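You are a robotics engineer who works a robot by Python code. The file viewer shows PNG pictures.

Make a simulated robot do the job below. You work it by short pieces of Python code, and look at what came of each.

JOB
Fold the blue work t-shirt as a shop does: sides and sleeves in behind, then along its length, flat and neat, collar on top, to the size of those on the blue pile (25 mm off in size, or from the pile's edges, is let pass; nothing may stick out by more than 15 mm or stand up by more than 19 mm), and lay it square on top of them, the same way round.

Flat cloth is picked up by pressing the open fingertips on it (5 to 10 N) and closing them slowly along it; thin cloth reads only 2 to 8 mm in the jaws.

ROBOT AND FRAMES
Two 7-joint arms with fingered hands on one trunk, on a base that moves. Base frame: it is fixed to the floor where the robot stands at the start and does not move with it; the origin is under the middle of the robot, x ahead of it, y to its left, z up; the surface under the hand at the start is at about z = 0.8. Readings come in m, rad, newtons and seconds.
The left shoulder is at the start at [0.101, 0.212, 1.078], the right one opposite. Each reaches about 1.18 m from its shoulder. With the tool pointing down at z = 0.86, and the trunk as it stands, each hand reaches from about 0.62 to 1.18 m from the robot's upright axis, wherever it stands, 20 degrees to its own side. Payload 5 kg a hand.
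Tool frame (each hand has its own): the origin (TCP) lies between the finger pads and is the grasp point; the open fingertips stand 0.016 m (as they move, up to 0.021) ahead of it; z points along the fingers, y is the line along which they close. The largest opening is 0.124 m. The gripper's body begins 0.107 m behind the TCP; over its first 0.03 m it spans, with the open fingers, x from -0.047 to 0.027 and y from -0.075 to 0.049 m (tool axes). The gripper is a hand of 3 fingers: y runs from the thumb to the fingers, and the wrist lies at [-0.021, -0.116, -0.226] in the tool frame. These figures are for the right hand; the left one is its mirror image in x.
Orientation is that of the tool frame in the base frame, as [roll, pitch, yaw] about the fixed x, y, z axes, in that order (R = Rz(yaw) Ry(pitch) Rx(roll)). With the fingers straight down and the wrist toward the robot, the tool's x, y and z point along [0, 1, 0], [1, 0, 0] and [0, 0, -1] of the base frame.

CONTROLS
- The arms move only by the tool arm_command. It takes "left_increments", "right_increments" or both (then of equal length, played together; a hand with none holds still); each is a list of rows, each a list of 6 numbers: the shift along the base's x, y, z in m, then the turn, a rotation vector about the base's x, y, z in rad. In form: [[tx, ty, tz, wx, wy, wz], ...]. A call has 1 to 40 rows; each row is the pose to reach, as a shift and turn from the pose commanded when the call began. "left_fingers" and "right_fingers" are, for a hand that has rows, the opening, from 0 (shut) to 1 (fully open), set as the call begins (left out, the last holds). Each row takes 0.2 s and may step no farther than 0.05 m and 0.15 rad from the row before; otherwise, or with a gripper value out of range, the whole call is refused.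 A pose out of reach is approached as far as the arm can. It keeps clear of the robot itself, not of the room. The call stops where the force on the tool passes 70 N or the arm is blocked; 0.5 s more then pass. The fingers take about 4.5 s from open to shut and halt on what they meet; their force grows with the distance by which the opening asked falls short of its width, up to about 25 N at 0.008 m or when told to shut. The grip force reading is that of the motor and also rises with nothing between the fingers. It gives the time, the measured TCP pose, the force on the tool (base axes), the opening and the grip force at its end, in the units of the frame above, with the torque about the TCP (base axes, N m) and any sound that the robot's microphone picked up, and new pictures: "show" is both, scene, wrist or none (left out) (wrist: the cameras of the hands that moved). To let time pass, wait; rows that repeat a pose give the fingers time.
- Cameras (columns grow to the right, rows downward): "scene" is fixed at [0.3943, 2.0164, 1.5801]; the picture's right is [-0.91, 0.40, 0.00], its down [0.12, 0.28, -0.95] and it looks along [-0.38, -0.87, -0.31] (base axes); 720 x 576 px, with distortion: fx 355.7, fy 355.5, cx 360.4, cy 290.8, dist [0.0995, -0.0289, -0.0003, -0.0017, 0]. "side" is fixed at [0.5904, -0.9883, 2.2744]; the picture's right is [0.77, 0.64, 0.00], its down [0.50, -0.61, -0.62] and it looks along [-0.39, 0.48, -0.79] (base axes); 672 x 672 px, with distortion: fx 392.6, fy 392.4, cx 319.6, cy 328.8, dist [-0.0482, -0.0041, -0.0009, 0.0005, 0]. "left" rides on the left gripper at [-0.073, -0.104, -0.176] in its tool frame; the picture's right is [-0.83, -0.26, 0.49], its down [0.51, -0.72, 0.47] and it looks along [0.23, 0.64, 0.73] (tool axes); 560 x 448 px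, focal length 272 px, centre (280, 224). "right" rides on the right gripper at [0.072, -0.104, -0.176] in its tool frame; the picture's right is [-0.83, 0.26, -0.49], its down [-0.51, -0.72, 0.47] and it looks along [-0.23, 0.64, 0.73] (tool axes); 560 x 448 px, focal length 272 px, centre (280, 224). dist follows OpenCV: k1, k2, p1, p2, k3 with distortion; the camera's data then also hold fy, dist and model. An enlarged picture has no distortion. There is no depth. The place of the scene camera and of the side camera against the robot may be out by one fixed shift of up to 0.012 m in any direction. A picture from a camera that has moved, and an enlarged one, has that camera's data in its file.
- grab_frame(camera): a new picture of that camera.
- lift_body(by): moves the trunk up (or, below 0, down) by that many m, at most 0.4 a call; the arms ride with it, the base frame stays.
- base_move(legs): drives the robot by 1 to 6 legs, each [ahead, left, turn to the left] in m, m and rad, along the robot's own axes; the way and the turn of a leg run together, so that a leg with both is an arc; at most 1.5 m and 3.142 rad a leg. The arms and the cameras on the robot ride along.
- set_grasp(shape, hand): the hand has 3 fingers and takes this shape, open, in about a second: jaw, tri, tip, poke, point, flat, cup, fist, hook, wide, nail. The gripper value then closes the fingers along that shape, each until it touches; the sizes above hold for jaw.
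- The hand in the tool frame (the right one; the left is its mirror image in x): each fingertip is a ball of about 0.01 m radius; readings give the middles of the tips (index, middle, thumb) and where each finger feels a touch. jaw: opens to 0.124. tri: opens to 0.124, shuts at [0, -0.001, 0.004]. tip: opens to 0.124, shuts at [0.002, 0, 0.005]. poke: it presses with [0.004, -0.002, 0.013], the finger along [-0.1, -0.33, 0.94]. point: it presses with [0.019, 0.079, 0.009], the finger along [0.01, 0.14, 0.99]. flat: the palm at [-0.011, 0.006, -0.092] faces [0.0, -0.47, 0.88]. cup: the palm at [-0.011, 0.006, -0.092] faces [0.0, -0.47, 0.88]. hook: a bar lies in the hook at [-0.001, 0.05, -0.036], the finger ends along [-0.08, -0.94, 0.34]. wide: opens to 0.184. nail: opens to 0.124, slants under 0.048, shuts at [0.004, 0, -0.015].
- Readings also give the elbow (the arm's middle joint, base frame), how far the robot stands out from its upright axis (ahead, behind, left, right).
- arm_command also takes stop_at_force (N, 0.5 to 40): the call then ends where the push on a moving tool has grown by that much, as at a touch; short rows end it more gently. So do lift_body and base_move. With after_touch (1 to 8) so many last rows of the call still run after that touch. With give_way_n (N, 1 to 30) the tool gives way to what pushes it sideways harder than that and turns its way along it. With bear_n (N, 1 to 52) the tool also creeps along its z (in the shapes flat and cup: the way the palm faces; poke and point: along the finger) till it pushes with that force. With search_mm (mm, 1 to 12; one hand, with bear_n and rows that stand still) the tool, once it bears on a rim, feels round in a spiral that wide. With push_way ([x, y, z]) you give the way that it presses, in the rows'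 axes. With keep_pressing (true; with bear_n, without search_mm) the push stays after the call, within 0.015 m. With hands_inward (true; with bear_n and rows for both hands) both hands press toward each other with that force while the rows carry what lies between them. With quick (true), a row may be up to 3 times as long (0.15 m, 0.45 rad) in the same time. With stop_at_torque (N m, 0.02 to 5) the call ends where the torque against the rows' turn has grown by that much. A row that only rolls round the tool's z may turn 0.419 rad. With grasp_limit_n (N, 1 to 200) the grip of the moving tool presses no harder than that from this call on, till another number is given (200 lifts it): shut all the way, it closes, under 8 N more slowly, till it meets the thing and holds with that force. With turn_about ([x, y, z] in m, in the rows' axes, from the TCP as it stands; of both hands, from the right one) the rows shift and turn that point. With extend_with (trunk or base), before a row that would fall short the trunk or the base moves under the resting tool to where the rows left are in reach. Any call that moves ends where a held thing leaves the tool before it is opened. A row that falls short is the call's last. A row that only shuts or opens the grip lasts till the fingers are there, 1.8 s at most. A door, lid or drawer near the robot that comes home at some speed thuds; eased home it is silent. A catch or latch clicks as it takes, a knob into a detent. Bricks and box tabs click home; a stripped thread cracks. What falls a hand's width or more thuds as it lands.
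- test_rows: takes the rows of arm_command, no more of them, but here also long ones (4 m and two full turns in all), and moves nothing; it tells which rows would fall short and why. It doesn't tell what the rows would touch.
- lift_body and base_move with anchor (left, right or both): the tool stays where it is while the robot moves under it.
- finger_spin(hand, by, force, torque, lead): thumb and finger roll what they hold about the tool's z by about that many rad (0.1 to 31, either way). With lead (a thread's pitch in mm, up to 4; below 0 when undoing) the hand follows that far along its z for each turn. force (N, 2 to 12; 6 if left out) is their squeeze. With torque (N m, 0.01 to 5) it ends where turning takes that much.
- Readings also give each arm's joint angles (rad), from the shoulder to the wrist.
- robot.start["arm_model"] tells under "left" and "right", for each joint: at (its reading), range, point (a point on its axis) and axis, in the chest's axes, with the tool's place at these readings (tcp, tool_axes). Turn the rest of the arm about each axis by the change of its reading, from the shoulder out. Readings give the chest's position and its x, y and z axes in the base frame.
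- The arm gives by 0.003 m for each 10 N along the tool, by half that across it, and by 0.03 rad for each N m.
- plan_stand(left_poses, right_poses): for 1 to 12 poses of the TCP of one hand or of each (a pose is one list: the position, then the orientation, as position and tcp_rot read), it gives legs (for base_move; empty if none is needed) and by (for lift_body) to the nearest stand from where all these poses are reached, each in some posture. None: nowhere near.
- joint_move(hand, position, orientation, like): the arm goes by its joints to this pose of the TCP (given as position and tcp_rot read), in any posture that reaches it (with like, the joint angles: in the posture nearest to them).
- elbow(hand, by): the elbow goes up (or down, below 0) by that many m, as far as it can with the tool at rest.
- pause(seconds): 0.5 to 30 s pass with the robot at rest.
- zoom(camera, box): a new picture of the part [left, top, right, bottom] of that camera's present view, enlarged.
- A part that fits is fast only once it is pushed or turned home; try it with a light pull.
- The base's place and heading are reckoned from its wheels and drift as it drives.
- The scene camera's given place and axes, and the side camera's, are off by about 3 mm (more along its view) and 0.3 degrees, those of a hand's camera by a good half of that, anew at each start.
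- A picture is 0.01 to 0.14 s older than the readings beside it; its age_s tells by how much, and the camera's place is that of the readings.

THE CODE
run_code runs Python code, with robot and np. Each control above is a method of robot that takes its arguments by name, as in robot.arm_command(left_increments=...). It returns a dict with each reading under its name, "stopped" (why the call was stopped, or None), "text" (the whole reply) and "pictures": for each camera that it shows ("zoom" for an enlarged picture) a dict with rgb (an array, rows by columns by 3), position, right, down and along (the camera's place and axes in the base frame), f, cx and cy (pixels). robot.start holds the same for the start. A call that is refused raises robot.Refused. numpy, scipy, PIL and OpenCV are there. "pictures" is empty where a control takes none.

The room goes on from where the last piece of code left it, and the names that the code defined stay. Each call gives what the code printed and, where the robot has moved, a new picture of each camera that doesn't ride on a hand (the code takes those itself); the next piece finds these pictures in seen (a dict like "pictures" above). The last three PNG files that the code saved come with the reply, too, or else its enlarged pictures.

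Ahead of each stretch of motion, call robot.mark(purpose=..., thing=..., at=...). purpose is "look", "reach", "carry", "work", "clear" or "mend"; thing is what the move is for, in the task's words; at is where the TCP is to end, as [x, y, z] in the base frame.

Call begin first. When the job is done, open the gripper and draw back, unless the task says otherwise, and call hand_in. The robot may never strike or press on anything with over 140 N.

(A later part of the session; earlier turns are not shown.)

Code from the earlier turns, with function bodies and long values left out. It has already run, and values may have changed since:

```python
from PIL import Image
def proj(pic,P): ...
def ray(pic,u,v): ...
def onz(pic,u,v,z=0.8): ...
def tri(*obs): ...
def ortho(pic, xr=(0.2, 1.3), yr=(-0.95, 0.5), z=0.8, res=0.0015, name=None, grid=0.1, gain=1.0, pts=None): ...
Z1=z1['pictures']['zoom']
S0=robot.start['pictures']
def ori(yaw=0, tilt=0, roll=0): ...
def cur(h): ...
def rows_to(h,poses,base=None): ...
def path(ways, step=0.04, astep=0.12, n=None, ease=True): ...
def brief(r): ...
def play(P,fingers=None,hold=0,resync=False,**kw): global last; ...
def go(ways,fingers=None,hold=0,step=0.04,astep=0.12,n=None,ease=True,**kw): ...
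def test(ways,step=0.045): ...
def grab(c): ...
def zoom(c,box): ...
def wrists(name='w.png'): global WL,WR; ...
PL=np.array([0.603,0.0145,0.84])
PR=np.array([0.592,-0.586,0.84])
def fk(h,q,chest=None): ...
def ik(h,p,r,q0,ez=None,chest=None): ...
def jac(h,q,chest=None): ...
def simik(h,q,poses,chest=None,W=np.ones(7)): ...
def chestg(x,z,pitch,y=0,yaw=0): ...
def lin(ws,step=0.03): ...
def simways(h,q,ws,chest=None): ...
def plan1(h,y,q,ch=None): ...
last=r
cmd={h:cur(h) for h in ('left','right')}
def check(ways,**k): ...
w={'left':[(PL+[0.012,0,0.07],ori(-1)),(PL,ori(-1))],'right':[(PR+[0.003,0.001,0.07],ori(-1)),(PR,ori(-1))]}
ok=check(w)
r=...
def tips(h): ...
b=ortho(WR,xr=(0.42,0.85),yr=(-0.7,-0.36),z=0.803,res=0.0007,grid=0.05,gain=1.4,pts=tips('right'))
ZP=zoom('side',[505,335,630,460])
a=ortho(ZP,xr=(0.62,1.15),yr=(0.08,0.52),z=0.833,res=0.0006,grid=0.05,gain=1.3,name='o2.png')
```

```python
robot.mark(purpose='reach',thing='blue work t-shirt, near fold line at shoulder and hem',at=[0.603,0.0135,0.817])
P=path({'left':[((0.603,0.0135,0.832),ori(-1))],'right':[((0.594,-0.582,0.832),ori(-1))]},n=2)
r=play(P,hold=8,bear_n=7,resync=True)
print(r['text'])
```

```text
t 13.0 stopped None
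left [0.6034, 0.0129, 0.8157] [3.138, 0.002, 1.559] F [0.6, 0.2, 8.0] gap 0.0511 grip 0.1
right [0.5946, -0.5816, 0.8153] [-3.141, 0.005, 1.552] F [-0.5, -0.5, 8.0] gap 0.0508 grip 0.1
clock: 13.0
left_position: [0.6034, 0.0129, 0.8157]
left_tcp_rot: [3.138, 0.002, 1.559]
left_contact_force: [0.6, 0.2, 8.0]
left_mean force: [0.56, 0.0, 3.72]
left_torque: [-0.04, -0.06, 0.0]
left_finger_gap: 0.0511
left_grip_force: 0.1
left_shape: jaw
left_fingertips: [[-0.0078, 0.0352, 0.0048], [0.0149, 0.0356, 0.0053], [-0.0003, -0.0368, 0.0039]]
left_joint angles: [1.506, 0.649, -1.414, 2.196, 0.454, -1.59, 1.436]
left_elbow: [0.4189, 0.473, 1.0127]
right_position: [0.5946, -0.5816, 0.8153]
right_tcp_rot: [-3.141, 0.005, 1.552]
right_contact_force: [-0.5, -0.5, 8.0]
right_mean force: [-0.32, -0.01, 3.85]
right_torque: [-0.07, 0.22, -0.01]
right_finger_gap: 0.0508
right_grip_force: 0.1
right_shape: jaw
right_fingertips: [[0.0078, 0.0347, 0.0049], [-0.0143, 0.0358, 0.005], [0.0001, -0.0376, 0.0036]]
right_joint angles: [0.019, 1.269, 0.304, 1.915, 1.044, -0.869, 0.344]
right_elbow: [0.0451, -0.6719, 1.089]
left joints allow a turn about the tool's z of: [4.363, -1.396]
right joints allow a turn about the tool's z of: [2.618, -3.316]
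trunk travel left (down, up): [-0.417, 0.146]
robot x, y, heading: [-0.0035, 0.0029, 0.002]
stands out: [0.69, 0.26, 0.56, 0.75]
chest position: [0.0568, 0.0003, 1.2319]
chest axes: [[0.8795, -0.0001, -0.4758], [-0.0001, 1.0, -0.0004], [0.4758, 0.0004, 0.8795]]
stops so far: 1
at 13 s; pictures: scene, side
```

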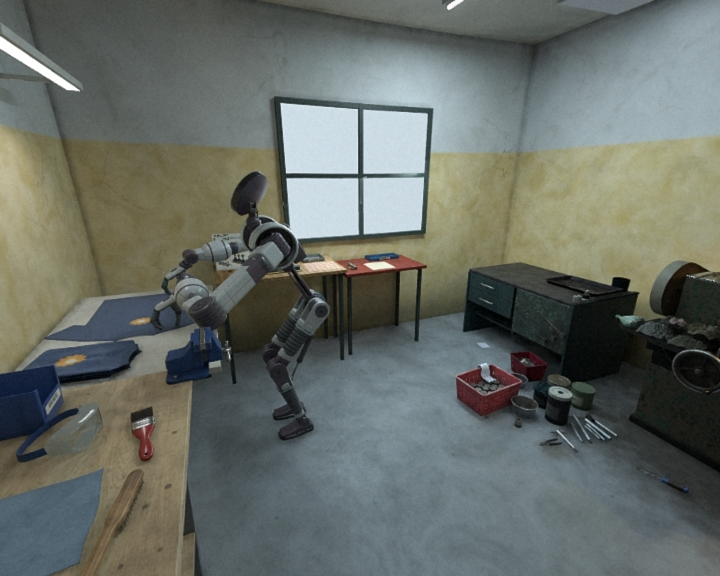

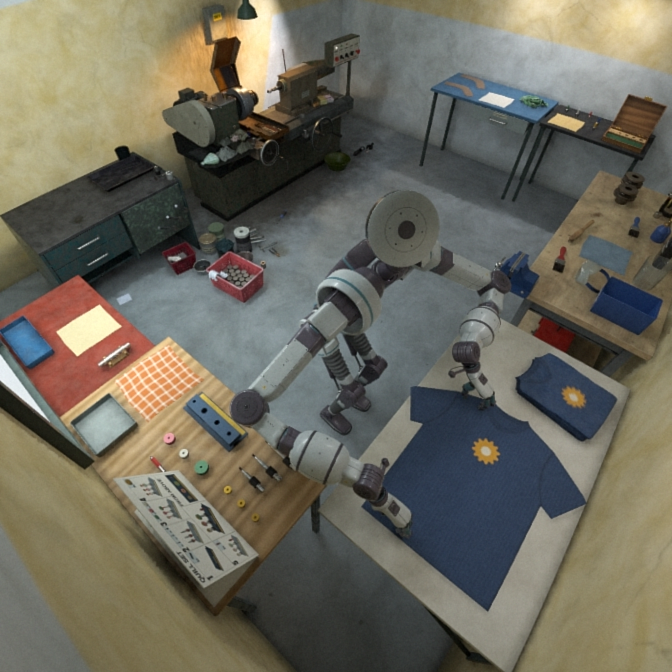

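```python
def still(hs=('left','right')): return {h:[cmd[h]] for h in hs}
robot.mark(purpose='work',thing='blue work t-shirt, pinch the near fold line',at=[0.603,0.013,0.816])
r=play(still(),fingers=0.0,hold=7,bear_n=7,resync=True)
print(r['text'])
def wz(box=(160,180,400,400),name='w.png'):
    a=zoom('left',list(box)); b=zoom('right',[560-box[2],box[1],560-box[0],box[3]])
    Image.fromarray(np.hstack([a['rgb'],b['rgb']])).save(name); return a,b
wz(name='a.png'); wrists()
```

```text
t 17.1 stopped None
left [0.6029, 0.0132, 0.8161] [3.141, 0.004, 1.558] F [1.1, -0.1, 6.3] gap 0.0 grip 24.8
right [0.5942, -0.581, 0.8153] [3.14, 0.003, 1.552] F [0.2, 2.3, 7.0] gap 0.0 grip 25.1
clock: 17.1
left_position: [0.6029, 0.0132, 0.8161]
left_tcp_rot: [3.141, 0.004, 1.558]
left_contact_force: [1.1, -0.1, 6.3]
left_mean force: [0.21, 0.3, 6.91]
left_torque: [-0.03, 0.09, -0.01]
left_finger_gap: 0.0
left_grip_force: 24.8
left_shape: jaw
left_fingertips: [[-0.0104, 0.0031, 0.0055], [0.016, 0.0032, 0.004], [-0.0002, -0.0165, 0.004]]
left_joint angles: [1.506, 0.649, -1.41, 2.197, 0.459, -1.592, 1.435]
left_elbow: [0.4189, 0.473, 1.0127]
right_position: [0.5942, -0.581, 0.8153]
right_tcp_rot: [3.14, 0.003, 1.552]
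right_contact_force: [0.2, 2.3, 7.0]
right_mean force: [-0.07, 1.76, 6.51]
right_torque: [0.02, 0.07, -0.01]
right_finger_gap: 0.0
right_grip_force: 25.1
right_shape: jaw
right_fingertips: [[0.0092, 0.0005, 0.0046], [-0.0152, 0.0039, 0.0038], [-0.0003, -0.0096, 0.0023]]
right_joint angles: [0.016, 1.264, 0.307, 1.916, 1.044, -0.867, 0.342]
right_elbow: [0.0442, -0.671, 1.0879]
left joints allow a turn about the tool's z of: [4.363, -1.396]
right joints allow a turn about the tool's z of: [2.618, -3.316]
trunk travel left (down, up): [-0.417, 0.146]
robot x, y, heading: [-0.0035, 0.0029, 0.002]
stands out: [0.66, 0.26, 0.56, 0.75]
chest position: [0.057, 0.0005, 1.2319]
chest axes: [[0.8794, -0.0002, -0.476], [-0.0001, 1.0, -0.0006], [0.476, 0.0005, 0.8794]]
stops so far: 1
at 17 s; pictures: scene, side, a.png, w.png
```

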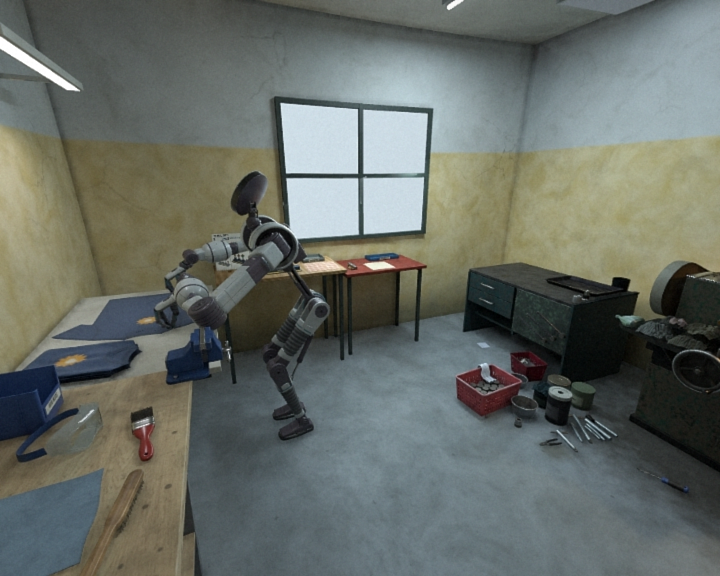

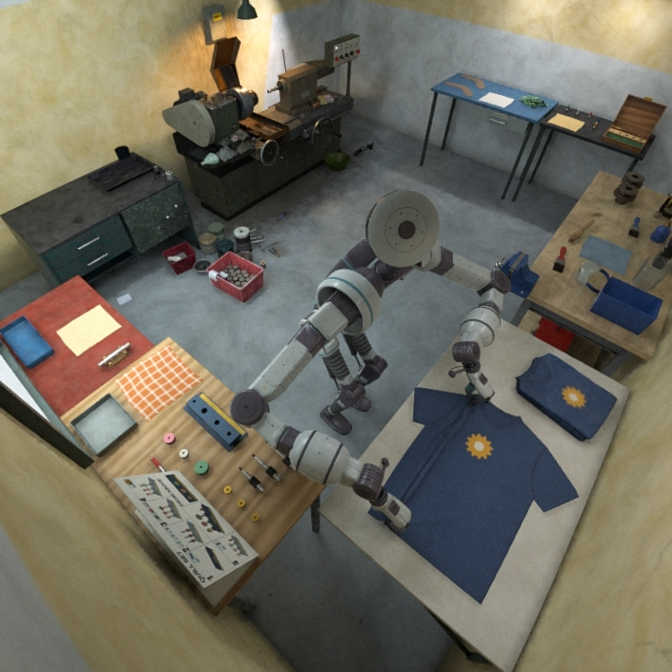

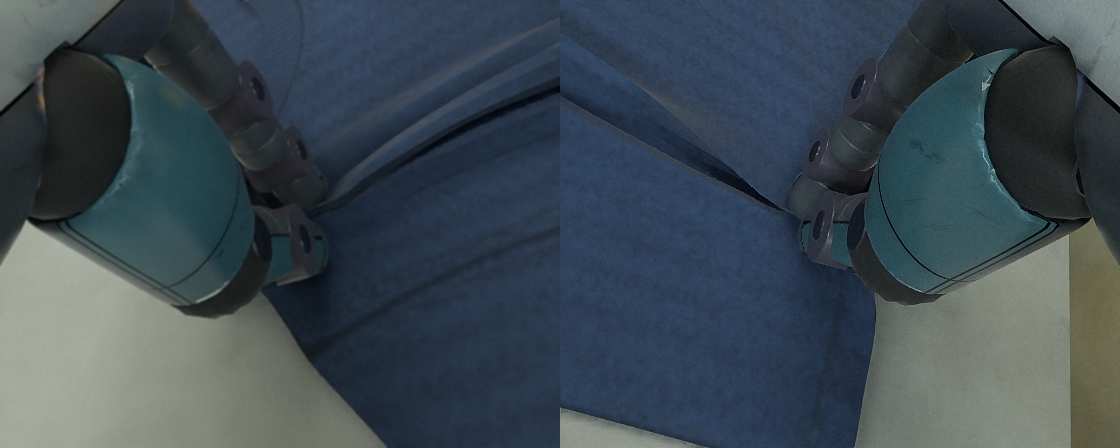

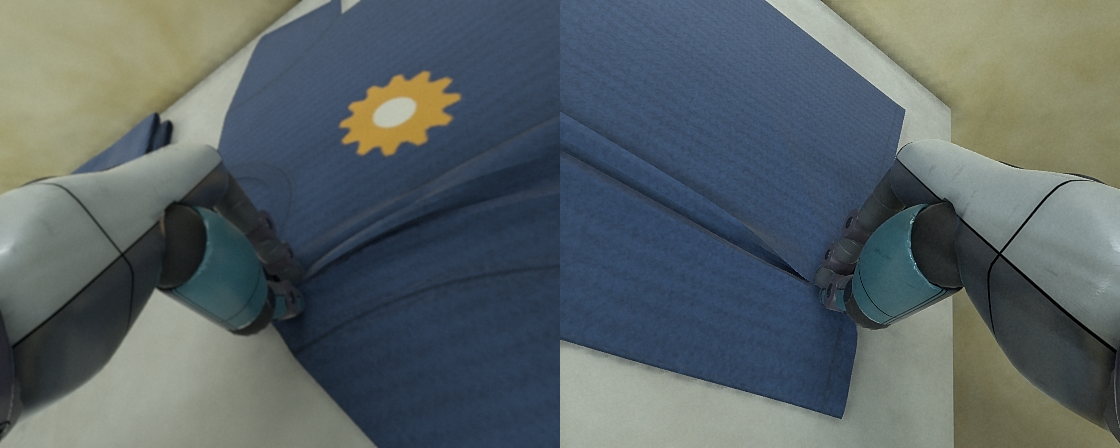

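```python
robot.mark(purpose='work',thing='blue work t-shirt, lift it by the near fold line',at=[0.60,0.015,0.95])
r=go({'left':[((0.603,0.0145,0.95),ori(-1,5))],'right':[((0.597,-0.583,0.95),ori(-1,5))]},step=0.02)
print(r['text'][-600:])
wrists()
def views(sb=(350,340,640,630),cb=(0,200,240,392)):
    global ZS,ZC
    ZS=zoom('side',list(sb)); ZC=zoom('scene',list(cb))
    Image.fromarray(ZS['rgb']).save('a.png'); Image.fromarray(ZC['rgb']).save('b.png')
views()
```

```text
t 19.5 stopped None
left [0.6038, 0.0149, 0.9472] [3.058, 0.002, 1.553] F [0.2, -0.9, -0.5] gap 0.0 grip 24.8
right [0.5972, -0.5839, 0.9468] [3.058, 0.0, 1.553] F [0.2, 1.4, -0.1] gap 0.0 grip 24.8
ertips: [[0.0092, 0.0005, 0.0046], [-0.0152, 0.0039, 0.0038], [-0.0003, -0.0096, 0.0023]]
right_joint angles: [-0.014, 1.227, 0.616, 2.012, 1.14, -1.059, 0.283]
right_elbow: [0.0318, -0.6689, 1.084]
left joints allow a turn about the tool's z of: [4.538, -1.222]
right joints allow a turn about the tool's z of: [3.142, -3.316]
trunk travel left (down, up): [-0.417, 0.146]
robot x, y, heading: [-0.0036, 0.0029, 0.002]
stands out: [0.66, 0.26, 0.56, 0.75]
chest position: [0.0575, 0.0002, 1.232]
chest axes: [[0.8792, 0.0, -0.4765], [-0.0001, 1.0, -0.0002], [0.4765, 0.0002, 0.8792]]
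stops so far: 1
at 20 s; pictures: scene, side, w.png, a.png, b.png
```

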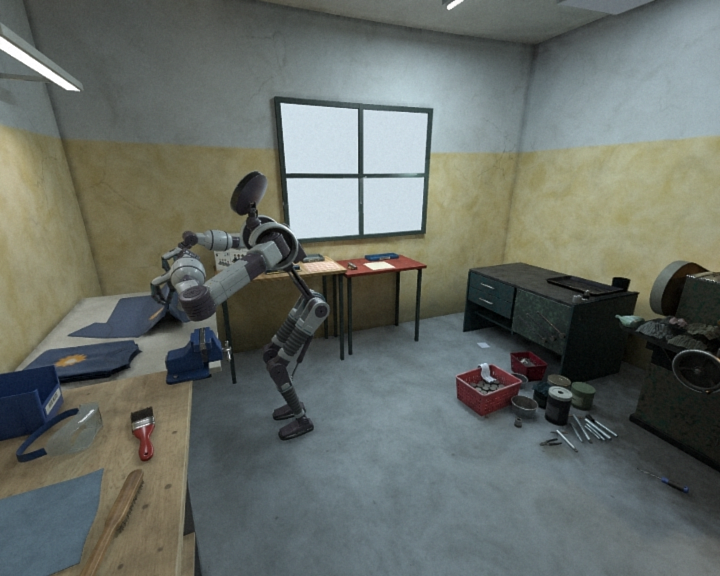

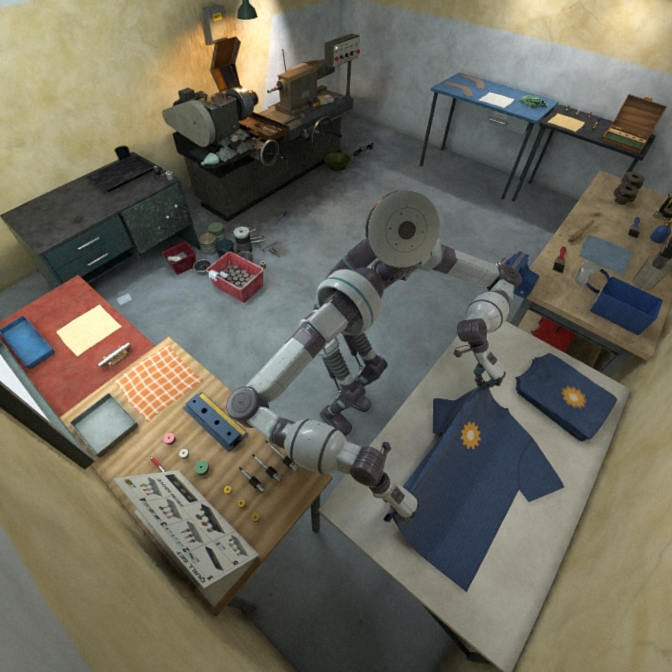

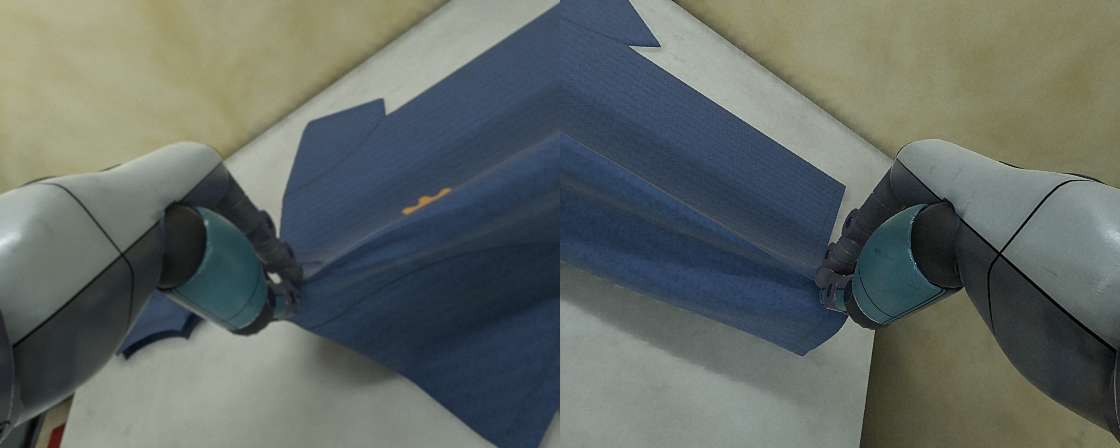

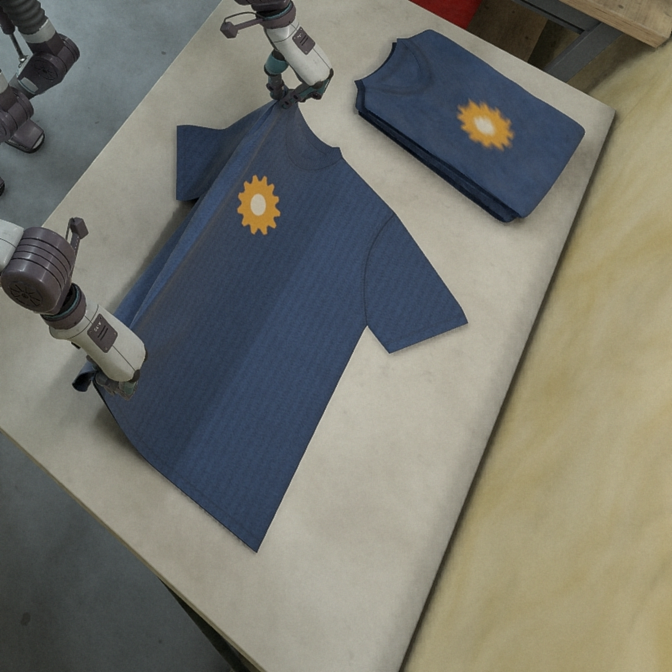

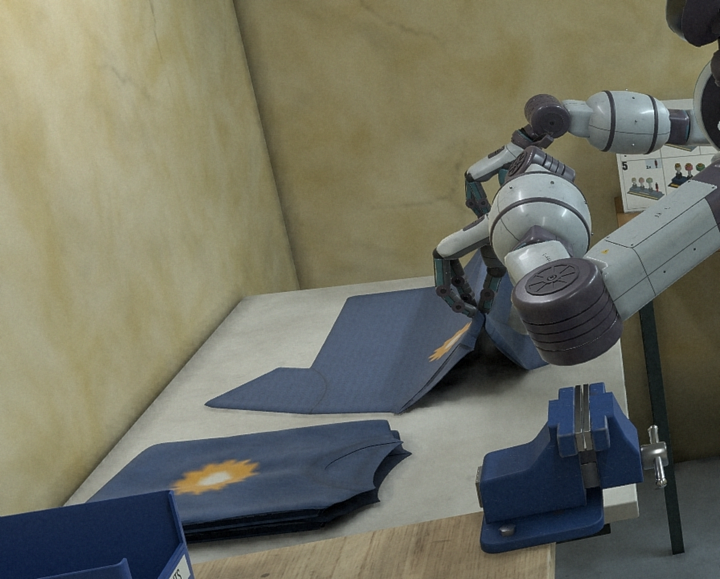

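```python
w={'left':[((0.585,0.0145,1.15),ori(-1,12)),((0.575,0.0145,1.325),ori(-1,18))],'right':[((0.582,-0.5835,1.15),ori(-1,12)),((0.575,-0.5835,1.325),ori(-1,18))]}
ok=check(w);print(ok)
if ok:
    robot.mark(purpose='work',thing='blue work t-shirt, lift it by the near fold line',at=[0.575,0.0145,1.325])
    r=go(w,step=0.024); print(r['left_elbow'],r['right_elbow'],r['left_joint angles'],r['right_joint angles'])
    wrists(); views((330,300,630,600),(20,170,260,390))
```

```text
left elbow end [0.49 0.43 1.32] minz 1.07 y 0.43 0.47 q [ 2.26  0.54 -1.01  2.26  1.1  -2.01  1.41] err 0.005
right elbow end [ 0.09 -0.69  1.2 ] minz 1.08 y -0.69 -0.67 q [ 0.21  1.46  1.05  1.95  1.45 -1.41  0.3 ] err 0.0
True
t 24.6 stopped None
left [0.575, 0.0144, 1.3215] [2.831, 0.0, 1.55] F [0.1, -1.1, -0.6] gap 0.0 grip 25.0
right [0.5751, -0.5854, 1.321] [2.834, 0.0, 1.554] F [0.6, 0.7, -0.2] gap 0.0 grip 24.8
[0.432, 0.472, 1.409] [0.086, -0.691, 1.1961] [2.529, 0.646, -1.297, 2.258, 1.241, -1.766, 1.511] [0.206, 1.461, 1.056, 1.946, 1.454, -1.41, 0.297]
at 26 s; pictures: scene, side, w.png, a.png, b.png
```

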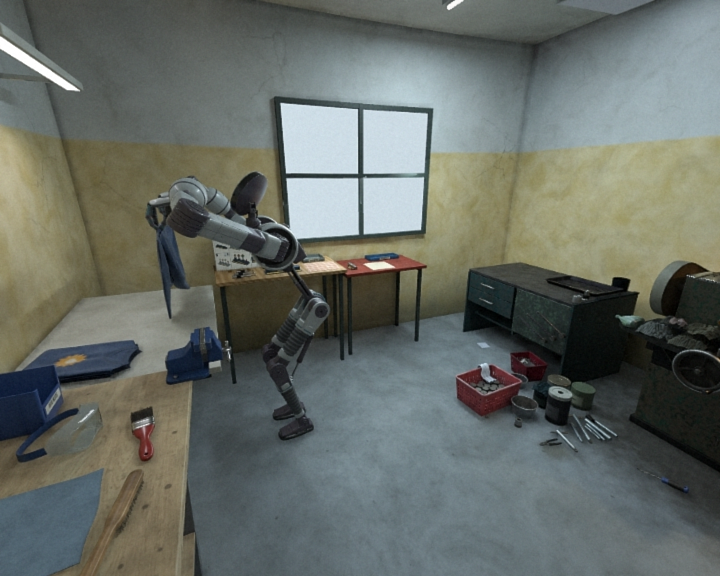

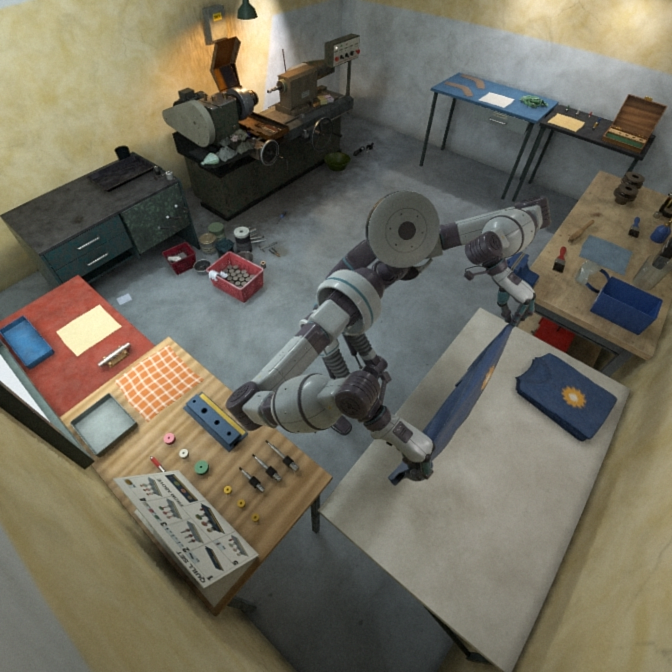

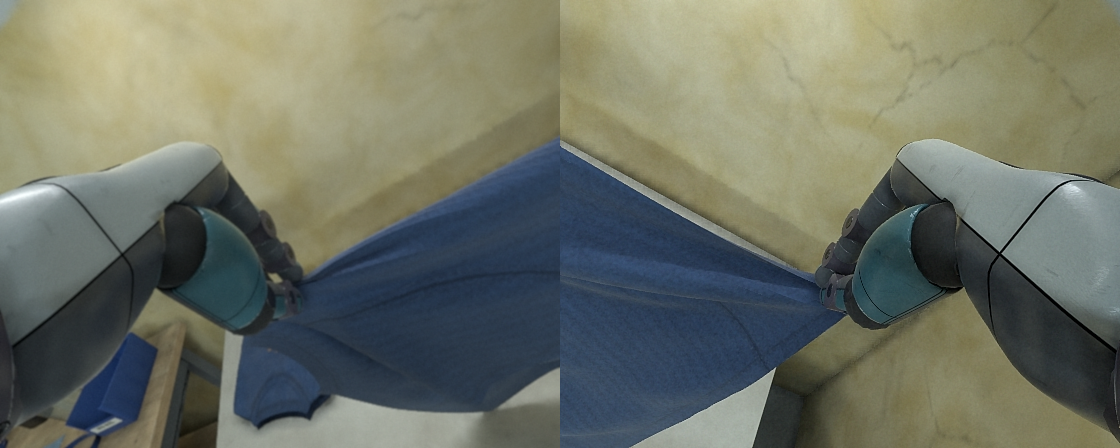

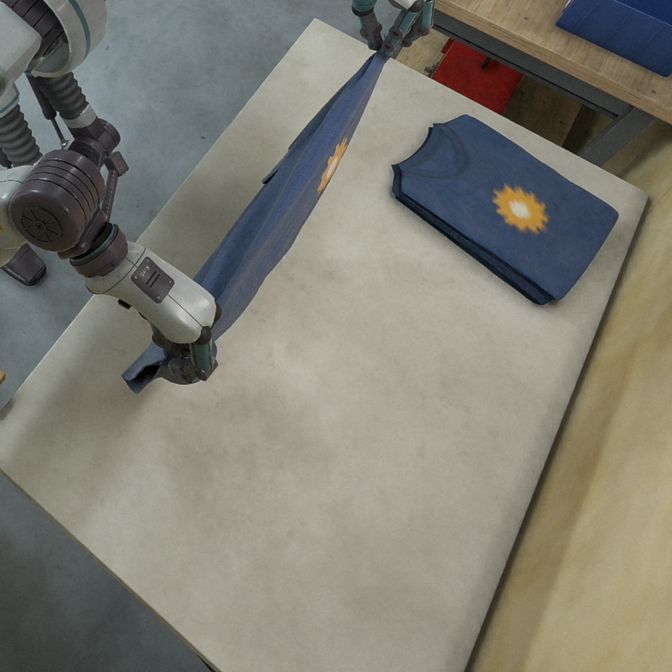

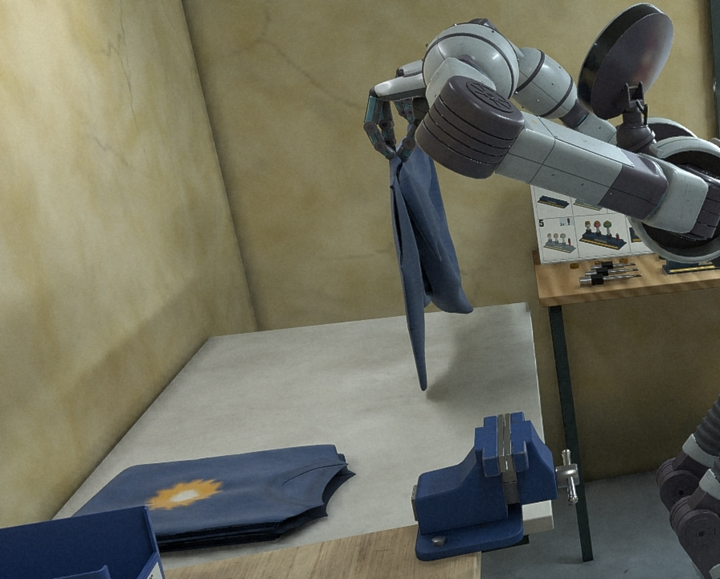

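```python
c=zoom('scene',[130,205,230,325]); Image.fromarray(c['rgb']).save('a.png')
s=zoom('side',[375,395,480,500]); Image.fromarray(s['rgb']).save('b.png')
def onplane(pic,u,v,axis,val):
    o,d=ray(pic,u,v); return o+d*(val-o[axis])/d[axis]
print('tip',onplane(ZC,423,390,1,-0.09))
print('corner',onplane(ZC,471,311,1,-0.6), tri((ZC,471,311),(ZS,122,377)),tri((ZC,471,311),(ZS,135,393)))
print('near sleeve', onplane(ZS,263,182,1,-0.2),onplane(ZS,263,182,2,1.12))
```

```text
tip [ 0.59502531 -0.09        0.82293188]
corner [ 0.50375278 -0.6         0.8369363 ] (array([ 0.4995, -0.497 ,  0.8662]), array([0.0001, 0.0001])) (array([ 0.5151, -0.5048,  0.8634]), array([0.0154, 0.0154]))
near sleeve [ 0.52347888 -0.2         1.14458019] [ 0.52202296 -0.18284987  1.12      ]
at 26 s; pictures: a.png, b.png
```

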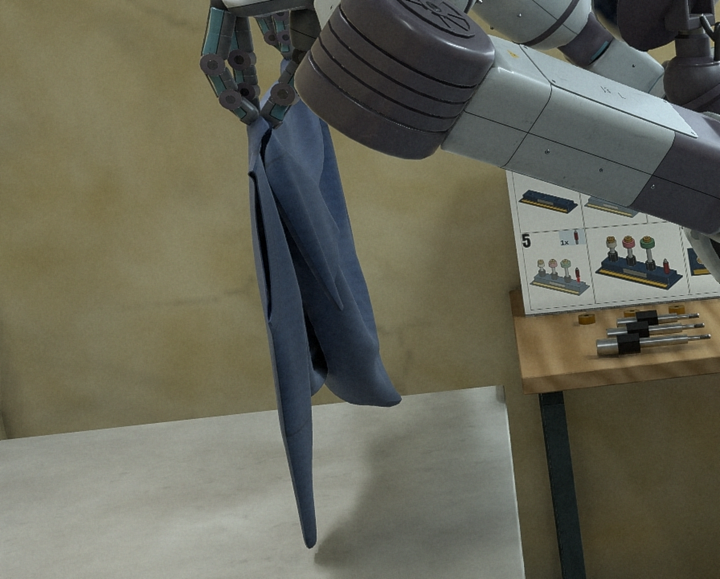

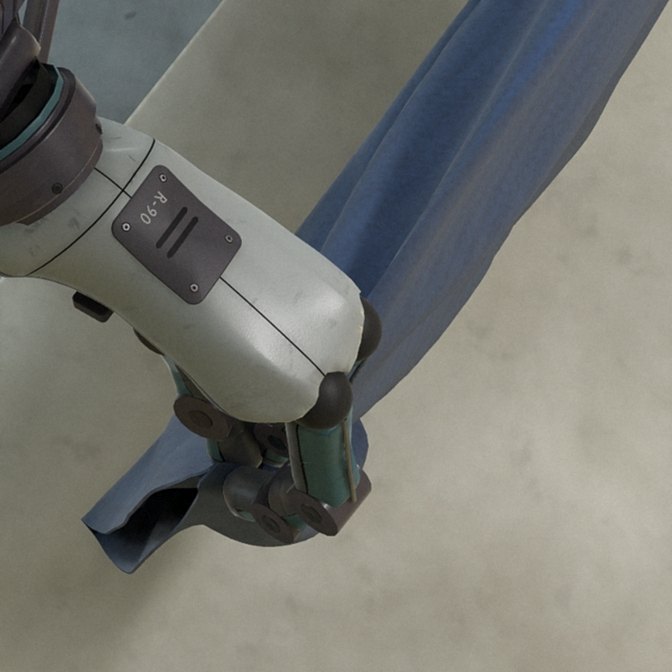

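```python
def bright(im,g=1.8): return np.clip(255*(im/255.0)**0.8*g,0,255).astype(np.uint8)
a=zoom('right',[0,130,320,448]); b=zoom('left',[240,130,560,448])
Image.fromarray(bright(np.hstack([b['rgb'],a['rgb']]),1.5)).save('a.png')
c=zoom('scene',[145,215,205,305]); Image.fromarray(bright(c['rgb'],1.5)).save('b.png')
s=zoom('side',[410,305,530,465]); Image.fromarray(bright(s['rgb'],1.5)).save('c.png')
```

```text
at 26 s; pictures: a.png, b.png, c.png
```

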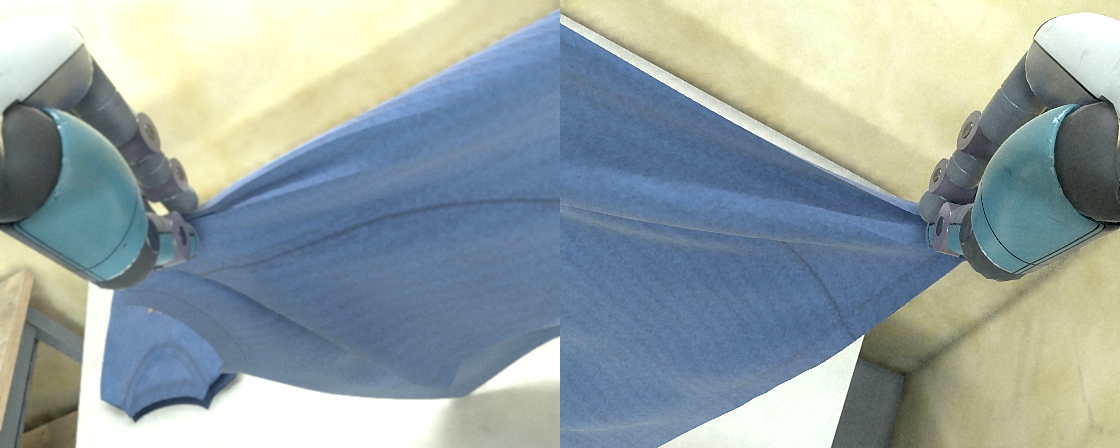

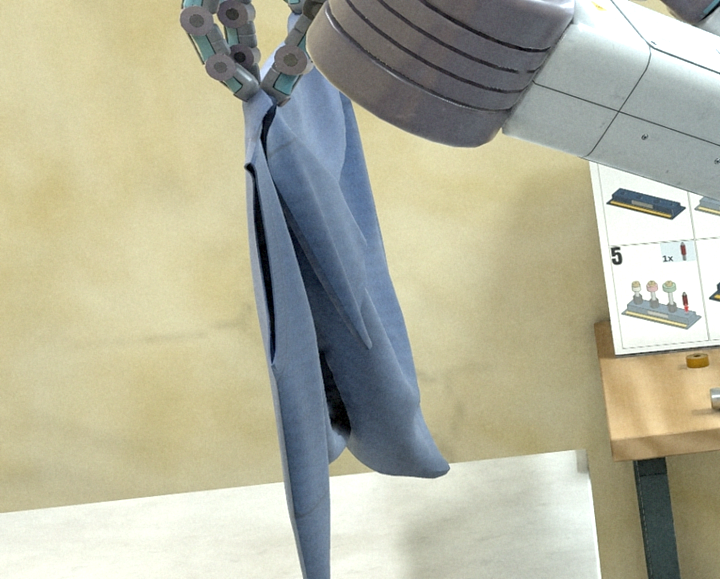

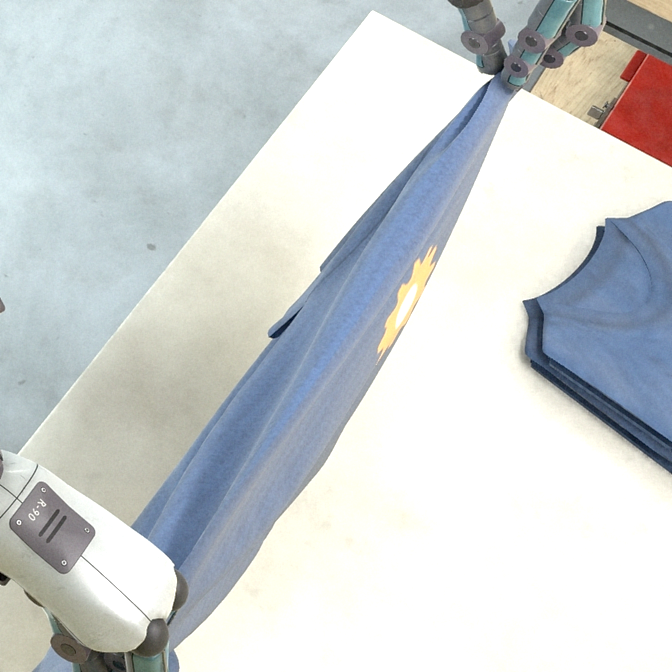

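```python
def chest_now(): return np.array(last['chest position']),np.array(last['chest axes']).T
def shift(ch,d): return ch[0]+np.array(d,float),ch[1]
ch0=chest_now()
for h,y in (('left',0.0145),('right',-0.5835)):
    q=np.array(last[h+'_joint angles']); ch=shift(ch0,(-0.27,-0.15,0))
    P,R_,_=fk(h,q,ch); print(h)
    q=simways(h,q,[(P,R_),((0.315,y,1.19),ori(-1,15))],ch)
    ch=shift(ch0,(-0.02,-0.15,0)); P,R_,_=fk(h,q,ch)
    ws=[(P,R_),((0.70,y,1.05),ori(-1,5)),((0.79,y,0.83),ori(-1,0))]
    if h=='left': ws+=[((0.70,-0.05,0.90),ori()),((0.59,-0.1,0.816),ori()),((0.8,-0.1,1.0),ori()),((1.04,-0.1,0.85),ori(0,20)),((0.85,-0.1,1.0),ori()),((0.62,-0.1,0.83),ori())]
    else: ws+=[((0.72,y,0.9),ori()),((0.69,y,0.816),ori()),((0.8,y,0.9),ori()),((0.93,y,0.83),ori(0,20)),((0.85,y,0.9),ori()),((0.72,y,0.83),ori())]
    q=simways(h,q,ws,ch)
# wall and table edges
sd=grab('side')
print('table front edge',onz(Z1,222,0,0.808),onz(Z1,0,322,0.808))
ZT=zoom('scene',[0,280,110,390]); Image.fromarray(bright(ZT['rgb'],1.2)).save('a.png')
ZU=zoom('side',[540,360,672,492]); Image.fromarray(bright(ZU['rgb'],1.2)).save('b.png')
```

```text
left
   [0.32 0.01 1.19] q [ 2.32  1.07 -1.37  2.46  1.08 -1.55  1.35] elbow [0.06 0.46 1.29] minz 1.29 err 0.0
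   [0.7  0.01 1.05] q [ 2.11  0.95 -1.52  2.12  0.96 -1.34  1.22] elbow [0.36 0.43 1.24] minz 1.24 err 0.0
   [0.79 0.01 0.83] q [ 1.87  0.8  -1.65  1.76  0.78 -1.06  1.19] elbow [0.41 0.38 1.15] minz 1.15 err 0.0
   [ 0.7  -0.05  0.9 ] q [ 1.93  0.79 -1.62  2.04  0.78 -1.31  1.37] elbow [0.41 0.38 1.17] minz 1.15 err 0.0
   [ 0.59 -0.1   0.82] q [ 1.79  0.73 -1.71  2.21  0.55 -1.44  1.61] elbow [0.42 0.36 1.11] minz 1.11 err 0.0
   [ 0.8 -0.1  1. ] q [ 2.05  0.61 -1.54  1.75  0.96 -1.34  1.2 ] elbow [0.47 0.31 1.21] minz 1.12 err 0.0
   [ 1.04 -0.1   0.85] q [ 1.84  0.33 -1.6   1.04  0.5  -0.76  1.23] elbow [0.51 0.18 1.12] minz 1.12 err 0.0
   [ 0.85 -0.1   1.  ] q [ 2.05  0.56 -1.54  1.6   0.98 -1.28  1.12] elbow [0.48 0.28 1.21] minz 1.13 err 0.0
   [ 0.62 -0.1   0.83] q [ 1.82  0.72 -1.69  2.16  0.6  -1.4   1.57] elbow [0.42 0.35 1.12] minz 1.12 err 0.0
right
   [ 0.32 -0.58  1.19] q [ 0.08  1.48  0.89  2.3   1.24 -1.27  0.7 ] elbow [-0.18 -0.84  1.2 ] minz 1.18 err 0.0
   [ 0.7  -0.58  1.05] q [-0.22  1.86  0.67  1.98  1.22 -0.86  0.83] elbow [ 0.18 -0.81  1.32] minz 1.21 err 0.0
   [ 0.79 -0.58  0.83] q [-0.7   2.16  0.66  1.63  1.1  -0.49  1.04] elbow [ 0.33 -0.75  1.3 ] minz 1.3 err 0.0
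   [ 0.72 -0.58  0.9 ] q [-0.49  1.99  0.62  1.86  1.11 -0.64  0.96] elbow [ 0.25 -0.79  1.31] minz 1.3 err 0.0
   [ 0.69 -0.58  0.82] q [-0.65  1.97  0.63  1.88  0.85 -0.58  1.15] elbow [ 0.25 -0.8   1.28] minz 1.28 err 0.0
   [ 0.8  -0.58  0.9 ] q [-0.56  2.17  0.62  1.64  1.3  -0.53  0.87] elbow [ 0.32 -0.75  1.34] minz 1.29 err 0.0
   [ 0.93 -0.58  0.83] q [-1.05  2.23  1.03  1.35  0.45 -0.35  1.47] elbow [ 0.37 -0.72  1.21] minz 1.21 err 0.0
   [ 0.85 -0.58  0.9 ] q [-0.52  2.4   0.38  1.48  1.62 -0.32  0.75] elbow [ 0.38 -0.68  1.38] minz 1.26 err 0.0
   [ 0.72 -0.58  0.83] q [-0.49  2.16  0.36  1.82  0.86 -0.42  1.33] elbow [ 0.3  -0.75  1.35] minz 1.35 err 0.0
table front edge [0.38375848 0.25540377 0.808     ] [ 0.41325919 -0.60147061  0.808     ]
at 26 s; pictures: a.png, b.png
```

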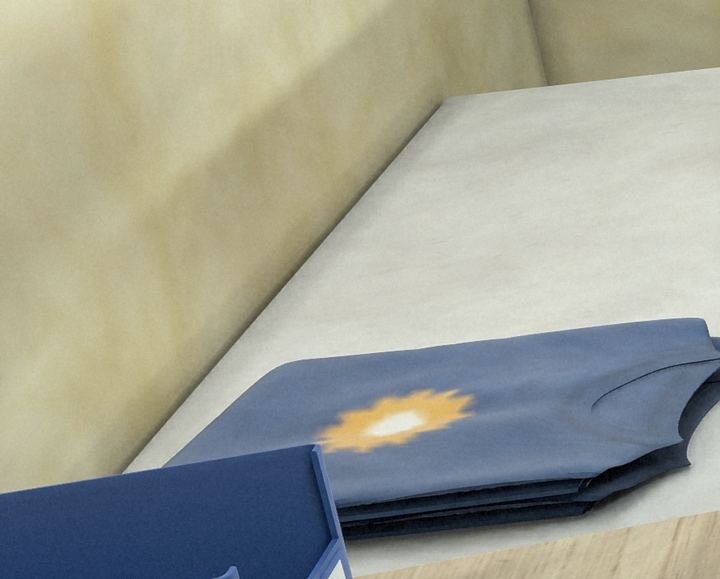

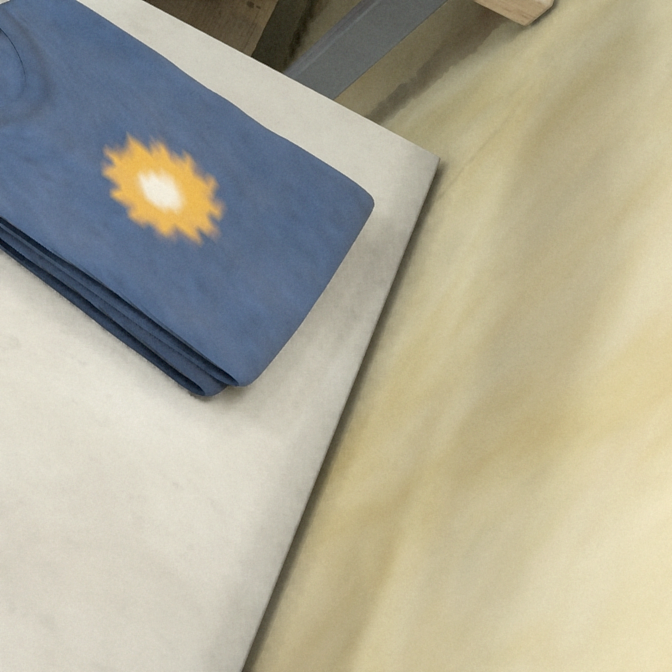

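```python
robot.mark(purpose='work',thing='blue work t-shirt, turn it face down',at=[0.315,0.03,1.2])
r=robot.base_move(legs=[[-0.265,0.0,0.0]]); last=r; brief(r); print(r['robot x, y, heading'])
cmd={h:cur(h) for h in ('left','right')}
pl,pr=cmd['left'][0],cmd['right'][0]
w={'left':[((0.32,pl[1]+0.015,1.20),ori(-1,12))],'right':[((0.32,pr[1]+0.015,1.20),ori(-1,12))]}
ok=check(w);print(ok)
if ok:
    r=go(w,step=0.025); print(r['left_elbow'],r['right_elbow'])
    views((280,300,560,580),(100,190,300,390))
```

```text
t 28.2 stopped None
left [0.3113, 0.0159, 1.3215] [2.831, 0.0, 1.555] F [0.2, -0.8, -0.2] gap 0.0 grip 24.7
right [0.3138, -0.5827, 1.3204] [2.829, -0.005, 1.558] F [0.1, 1.2, -0.3] gap 0.0 grip 25.1
[-0.2652, -0.0015, 0.008]
left elbow end [0.18 0.49 1.34] minz 1.34 y 0.47 0.49 q [ 2.37  0.7  -1.4   2.35  1.13 -1.7   1.57] err 0.0
right elbow end [-0.19 -0.69  1.15] minz 1.15 y -0.69 -0.69 q [ 0.12  1.36  0.96  2.05  1.36 -1.36  0.33] err 0.0
True
t 31.1 stopped None
left [0.3192, 0.0311, 1.2002] [2.933, 0.0, 1.555] F [0.0, -0.7, -0.5] gap 0.0 grip 25.1
right [0.3196, -0.5678, 1.2006] [2.927, -0.001, 1.557] F [0.2, 0.9, 0.0] gap 0.0 grip 25.2
[0.1769, 0.495, 1.3449] [-0.1919, -0.686, 1.1439]
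at 32 s; pictures: scene, side, a.png, b.png
```

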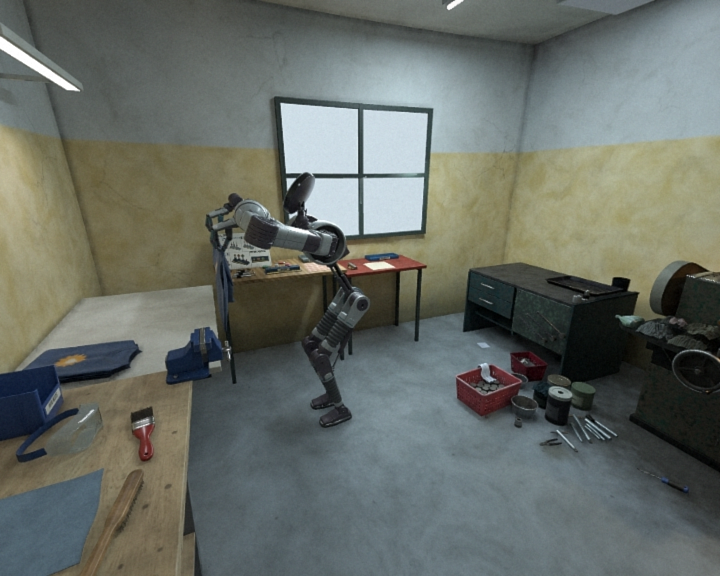

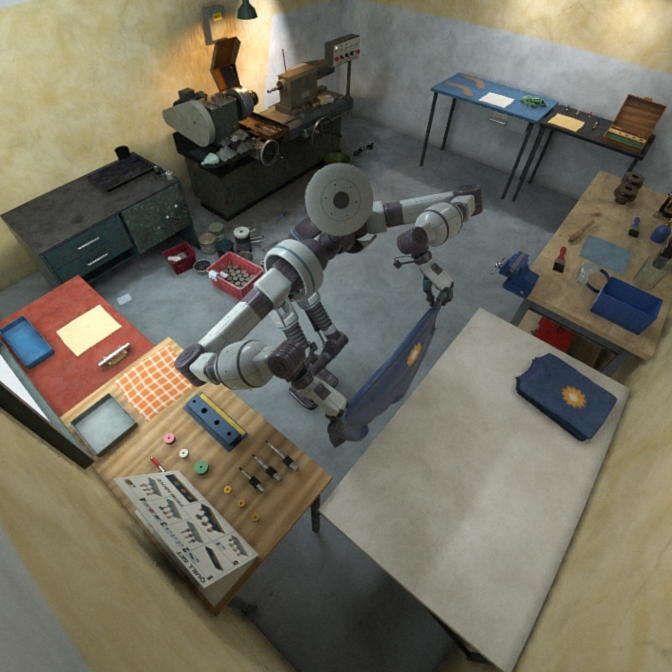

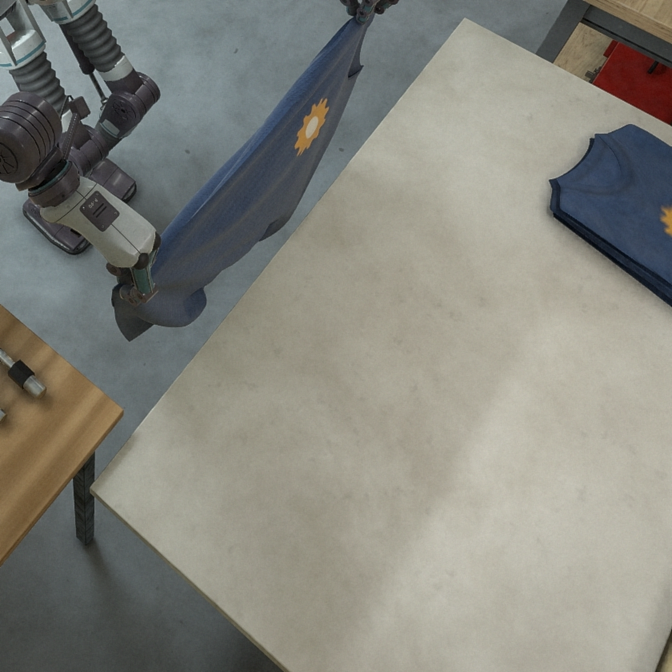

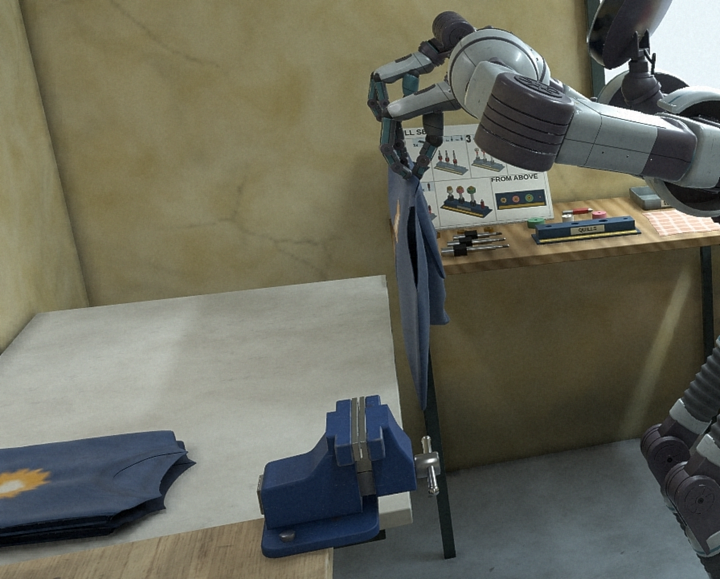

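```python
robot.mark(purpose='work',thing='blue work t-shirt, turn it face down',at=[0.80,0.015,0.83])
r=robot.base_move(legs=[[0.245,0.0,-0.006]]); last=r; brief(r); print(r['robot x, y, heading'])
cmd={h:cur(h) for h in ('left','right')}
w={'left':[((0.70,0.02,1.05),ori(-1,6)),((0.77,0.015,0.92),ori(-1,0))],'right':[((0.693,-0.579,1.05),ori(-1,6)),((0.76,-0.584,0.92),ori(-1,0))]}
ok=check(w);print(ok)
if ok:
    r=go(w,step=0.025); print(r['left_elbow'],r['right_elbow'])
    views((330,320,610,600),(40,220,260,396)); wrists()
```

```text
t 34.3 stopped None
left [0.5636, 0.0274, 1.1998] [2.932, 0.0, 1.548] F [-0.2, -0.8, -0.7] gap 0.0 grip 25.3
right [0.5595, -0.5712, 1.2006] [2.927, -0.002, 1.55] F [0.2, 1.4, -0.3] gap 0.0 grip 25.2
[-0.0191, -0.0037, 0.0]
left elbow end [0.48 0.44 1.19] minz 1.19 y 0.44 0.49 q [ 2.01  0.58 -1.65  1.8   0.87 -1.28  1.34] err 0.0
right elbow end [ 0.24 -0.65  1.31] minz 1.15 y -0.69 -0.65 q [-0.45  1.97  0.55  1.54  1.59 -0.53  0.38] err 0.0
True
t 39.3 stopped None
left [0.7701, 0.0146, 0.9202] [3.14, -0.002, 1.555] F [0.1, -0.1, 0.0] gap 0.0 grip 24.9
right [0.7603, -0.5844, 0.9192] [3.14, 0.002, 1.555] F [-0.1, 0.8, 0.1] gap 0.0 grip 24.7
[0.4771, 0.4411, 1.1899] [0.236, -0.6471, 1.311]
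at 40 s; pictures: scene, side, a.png, b.png, w.png
```

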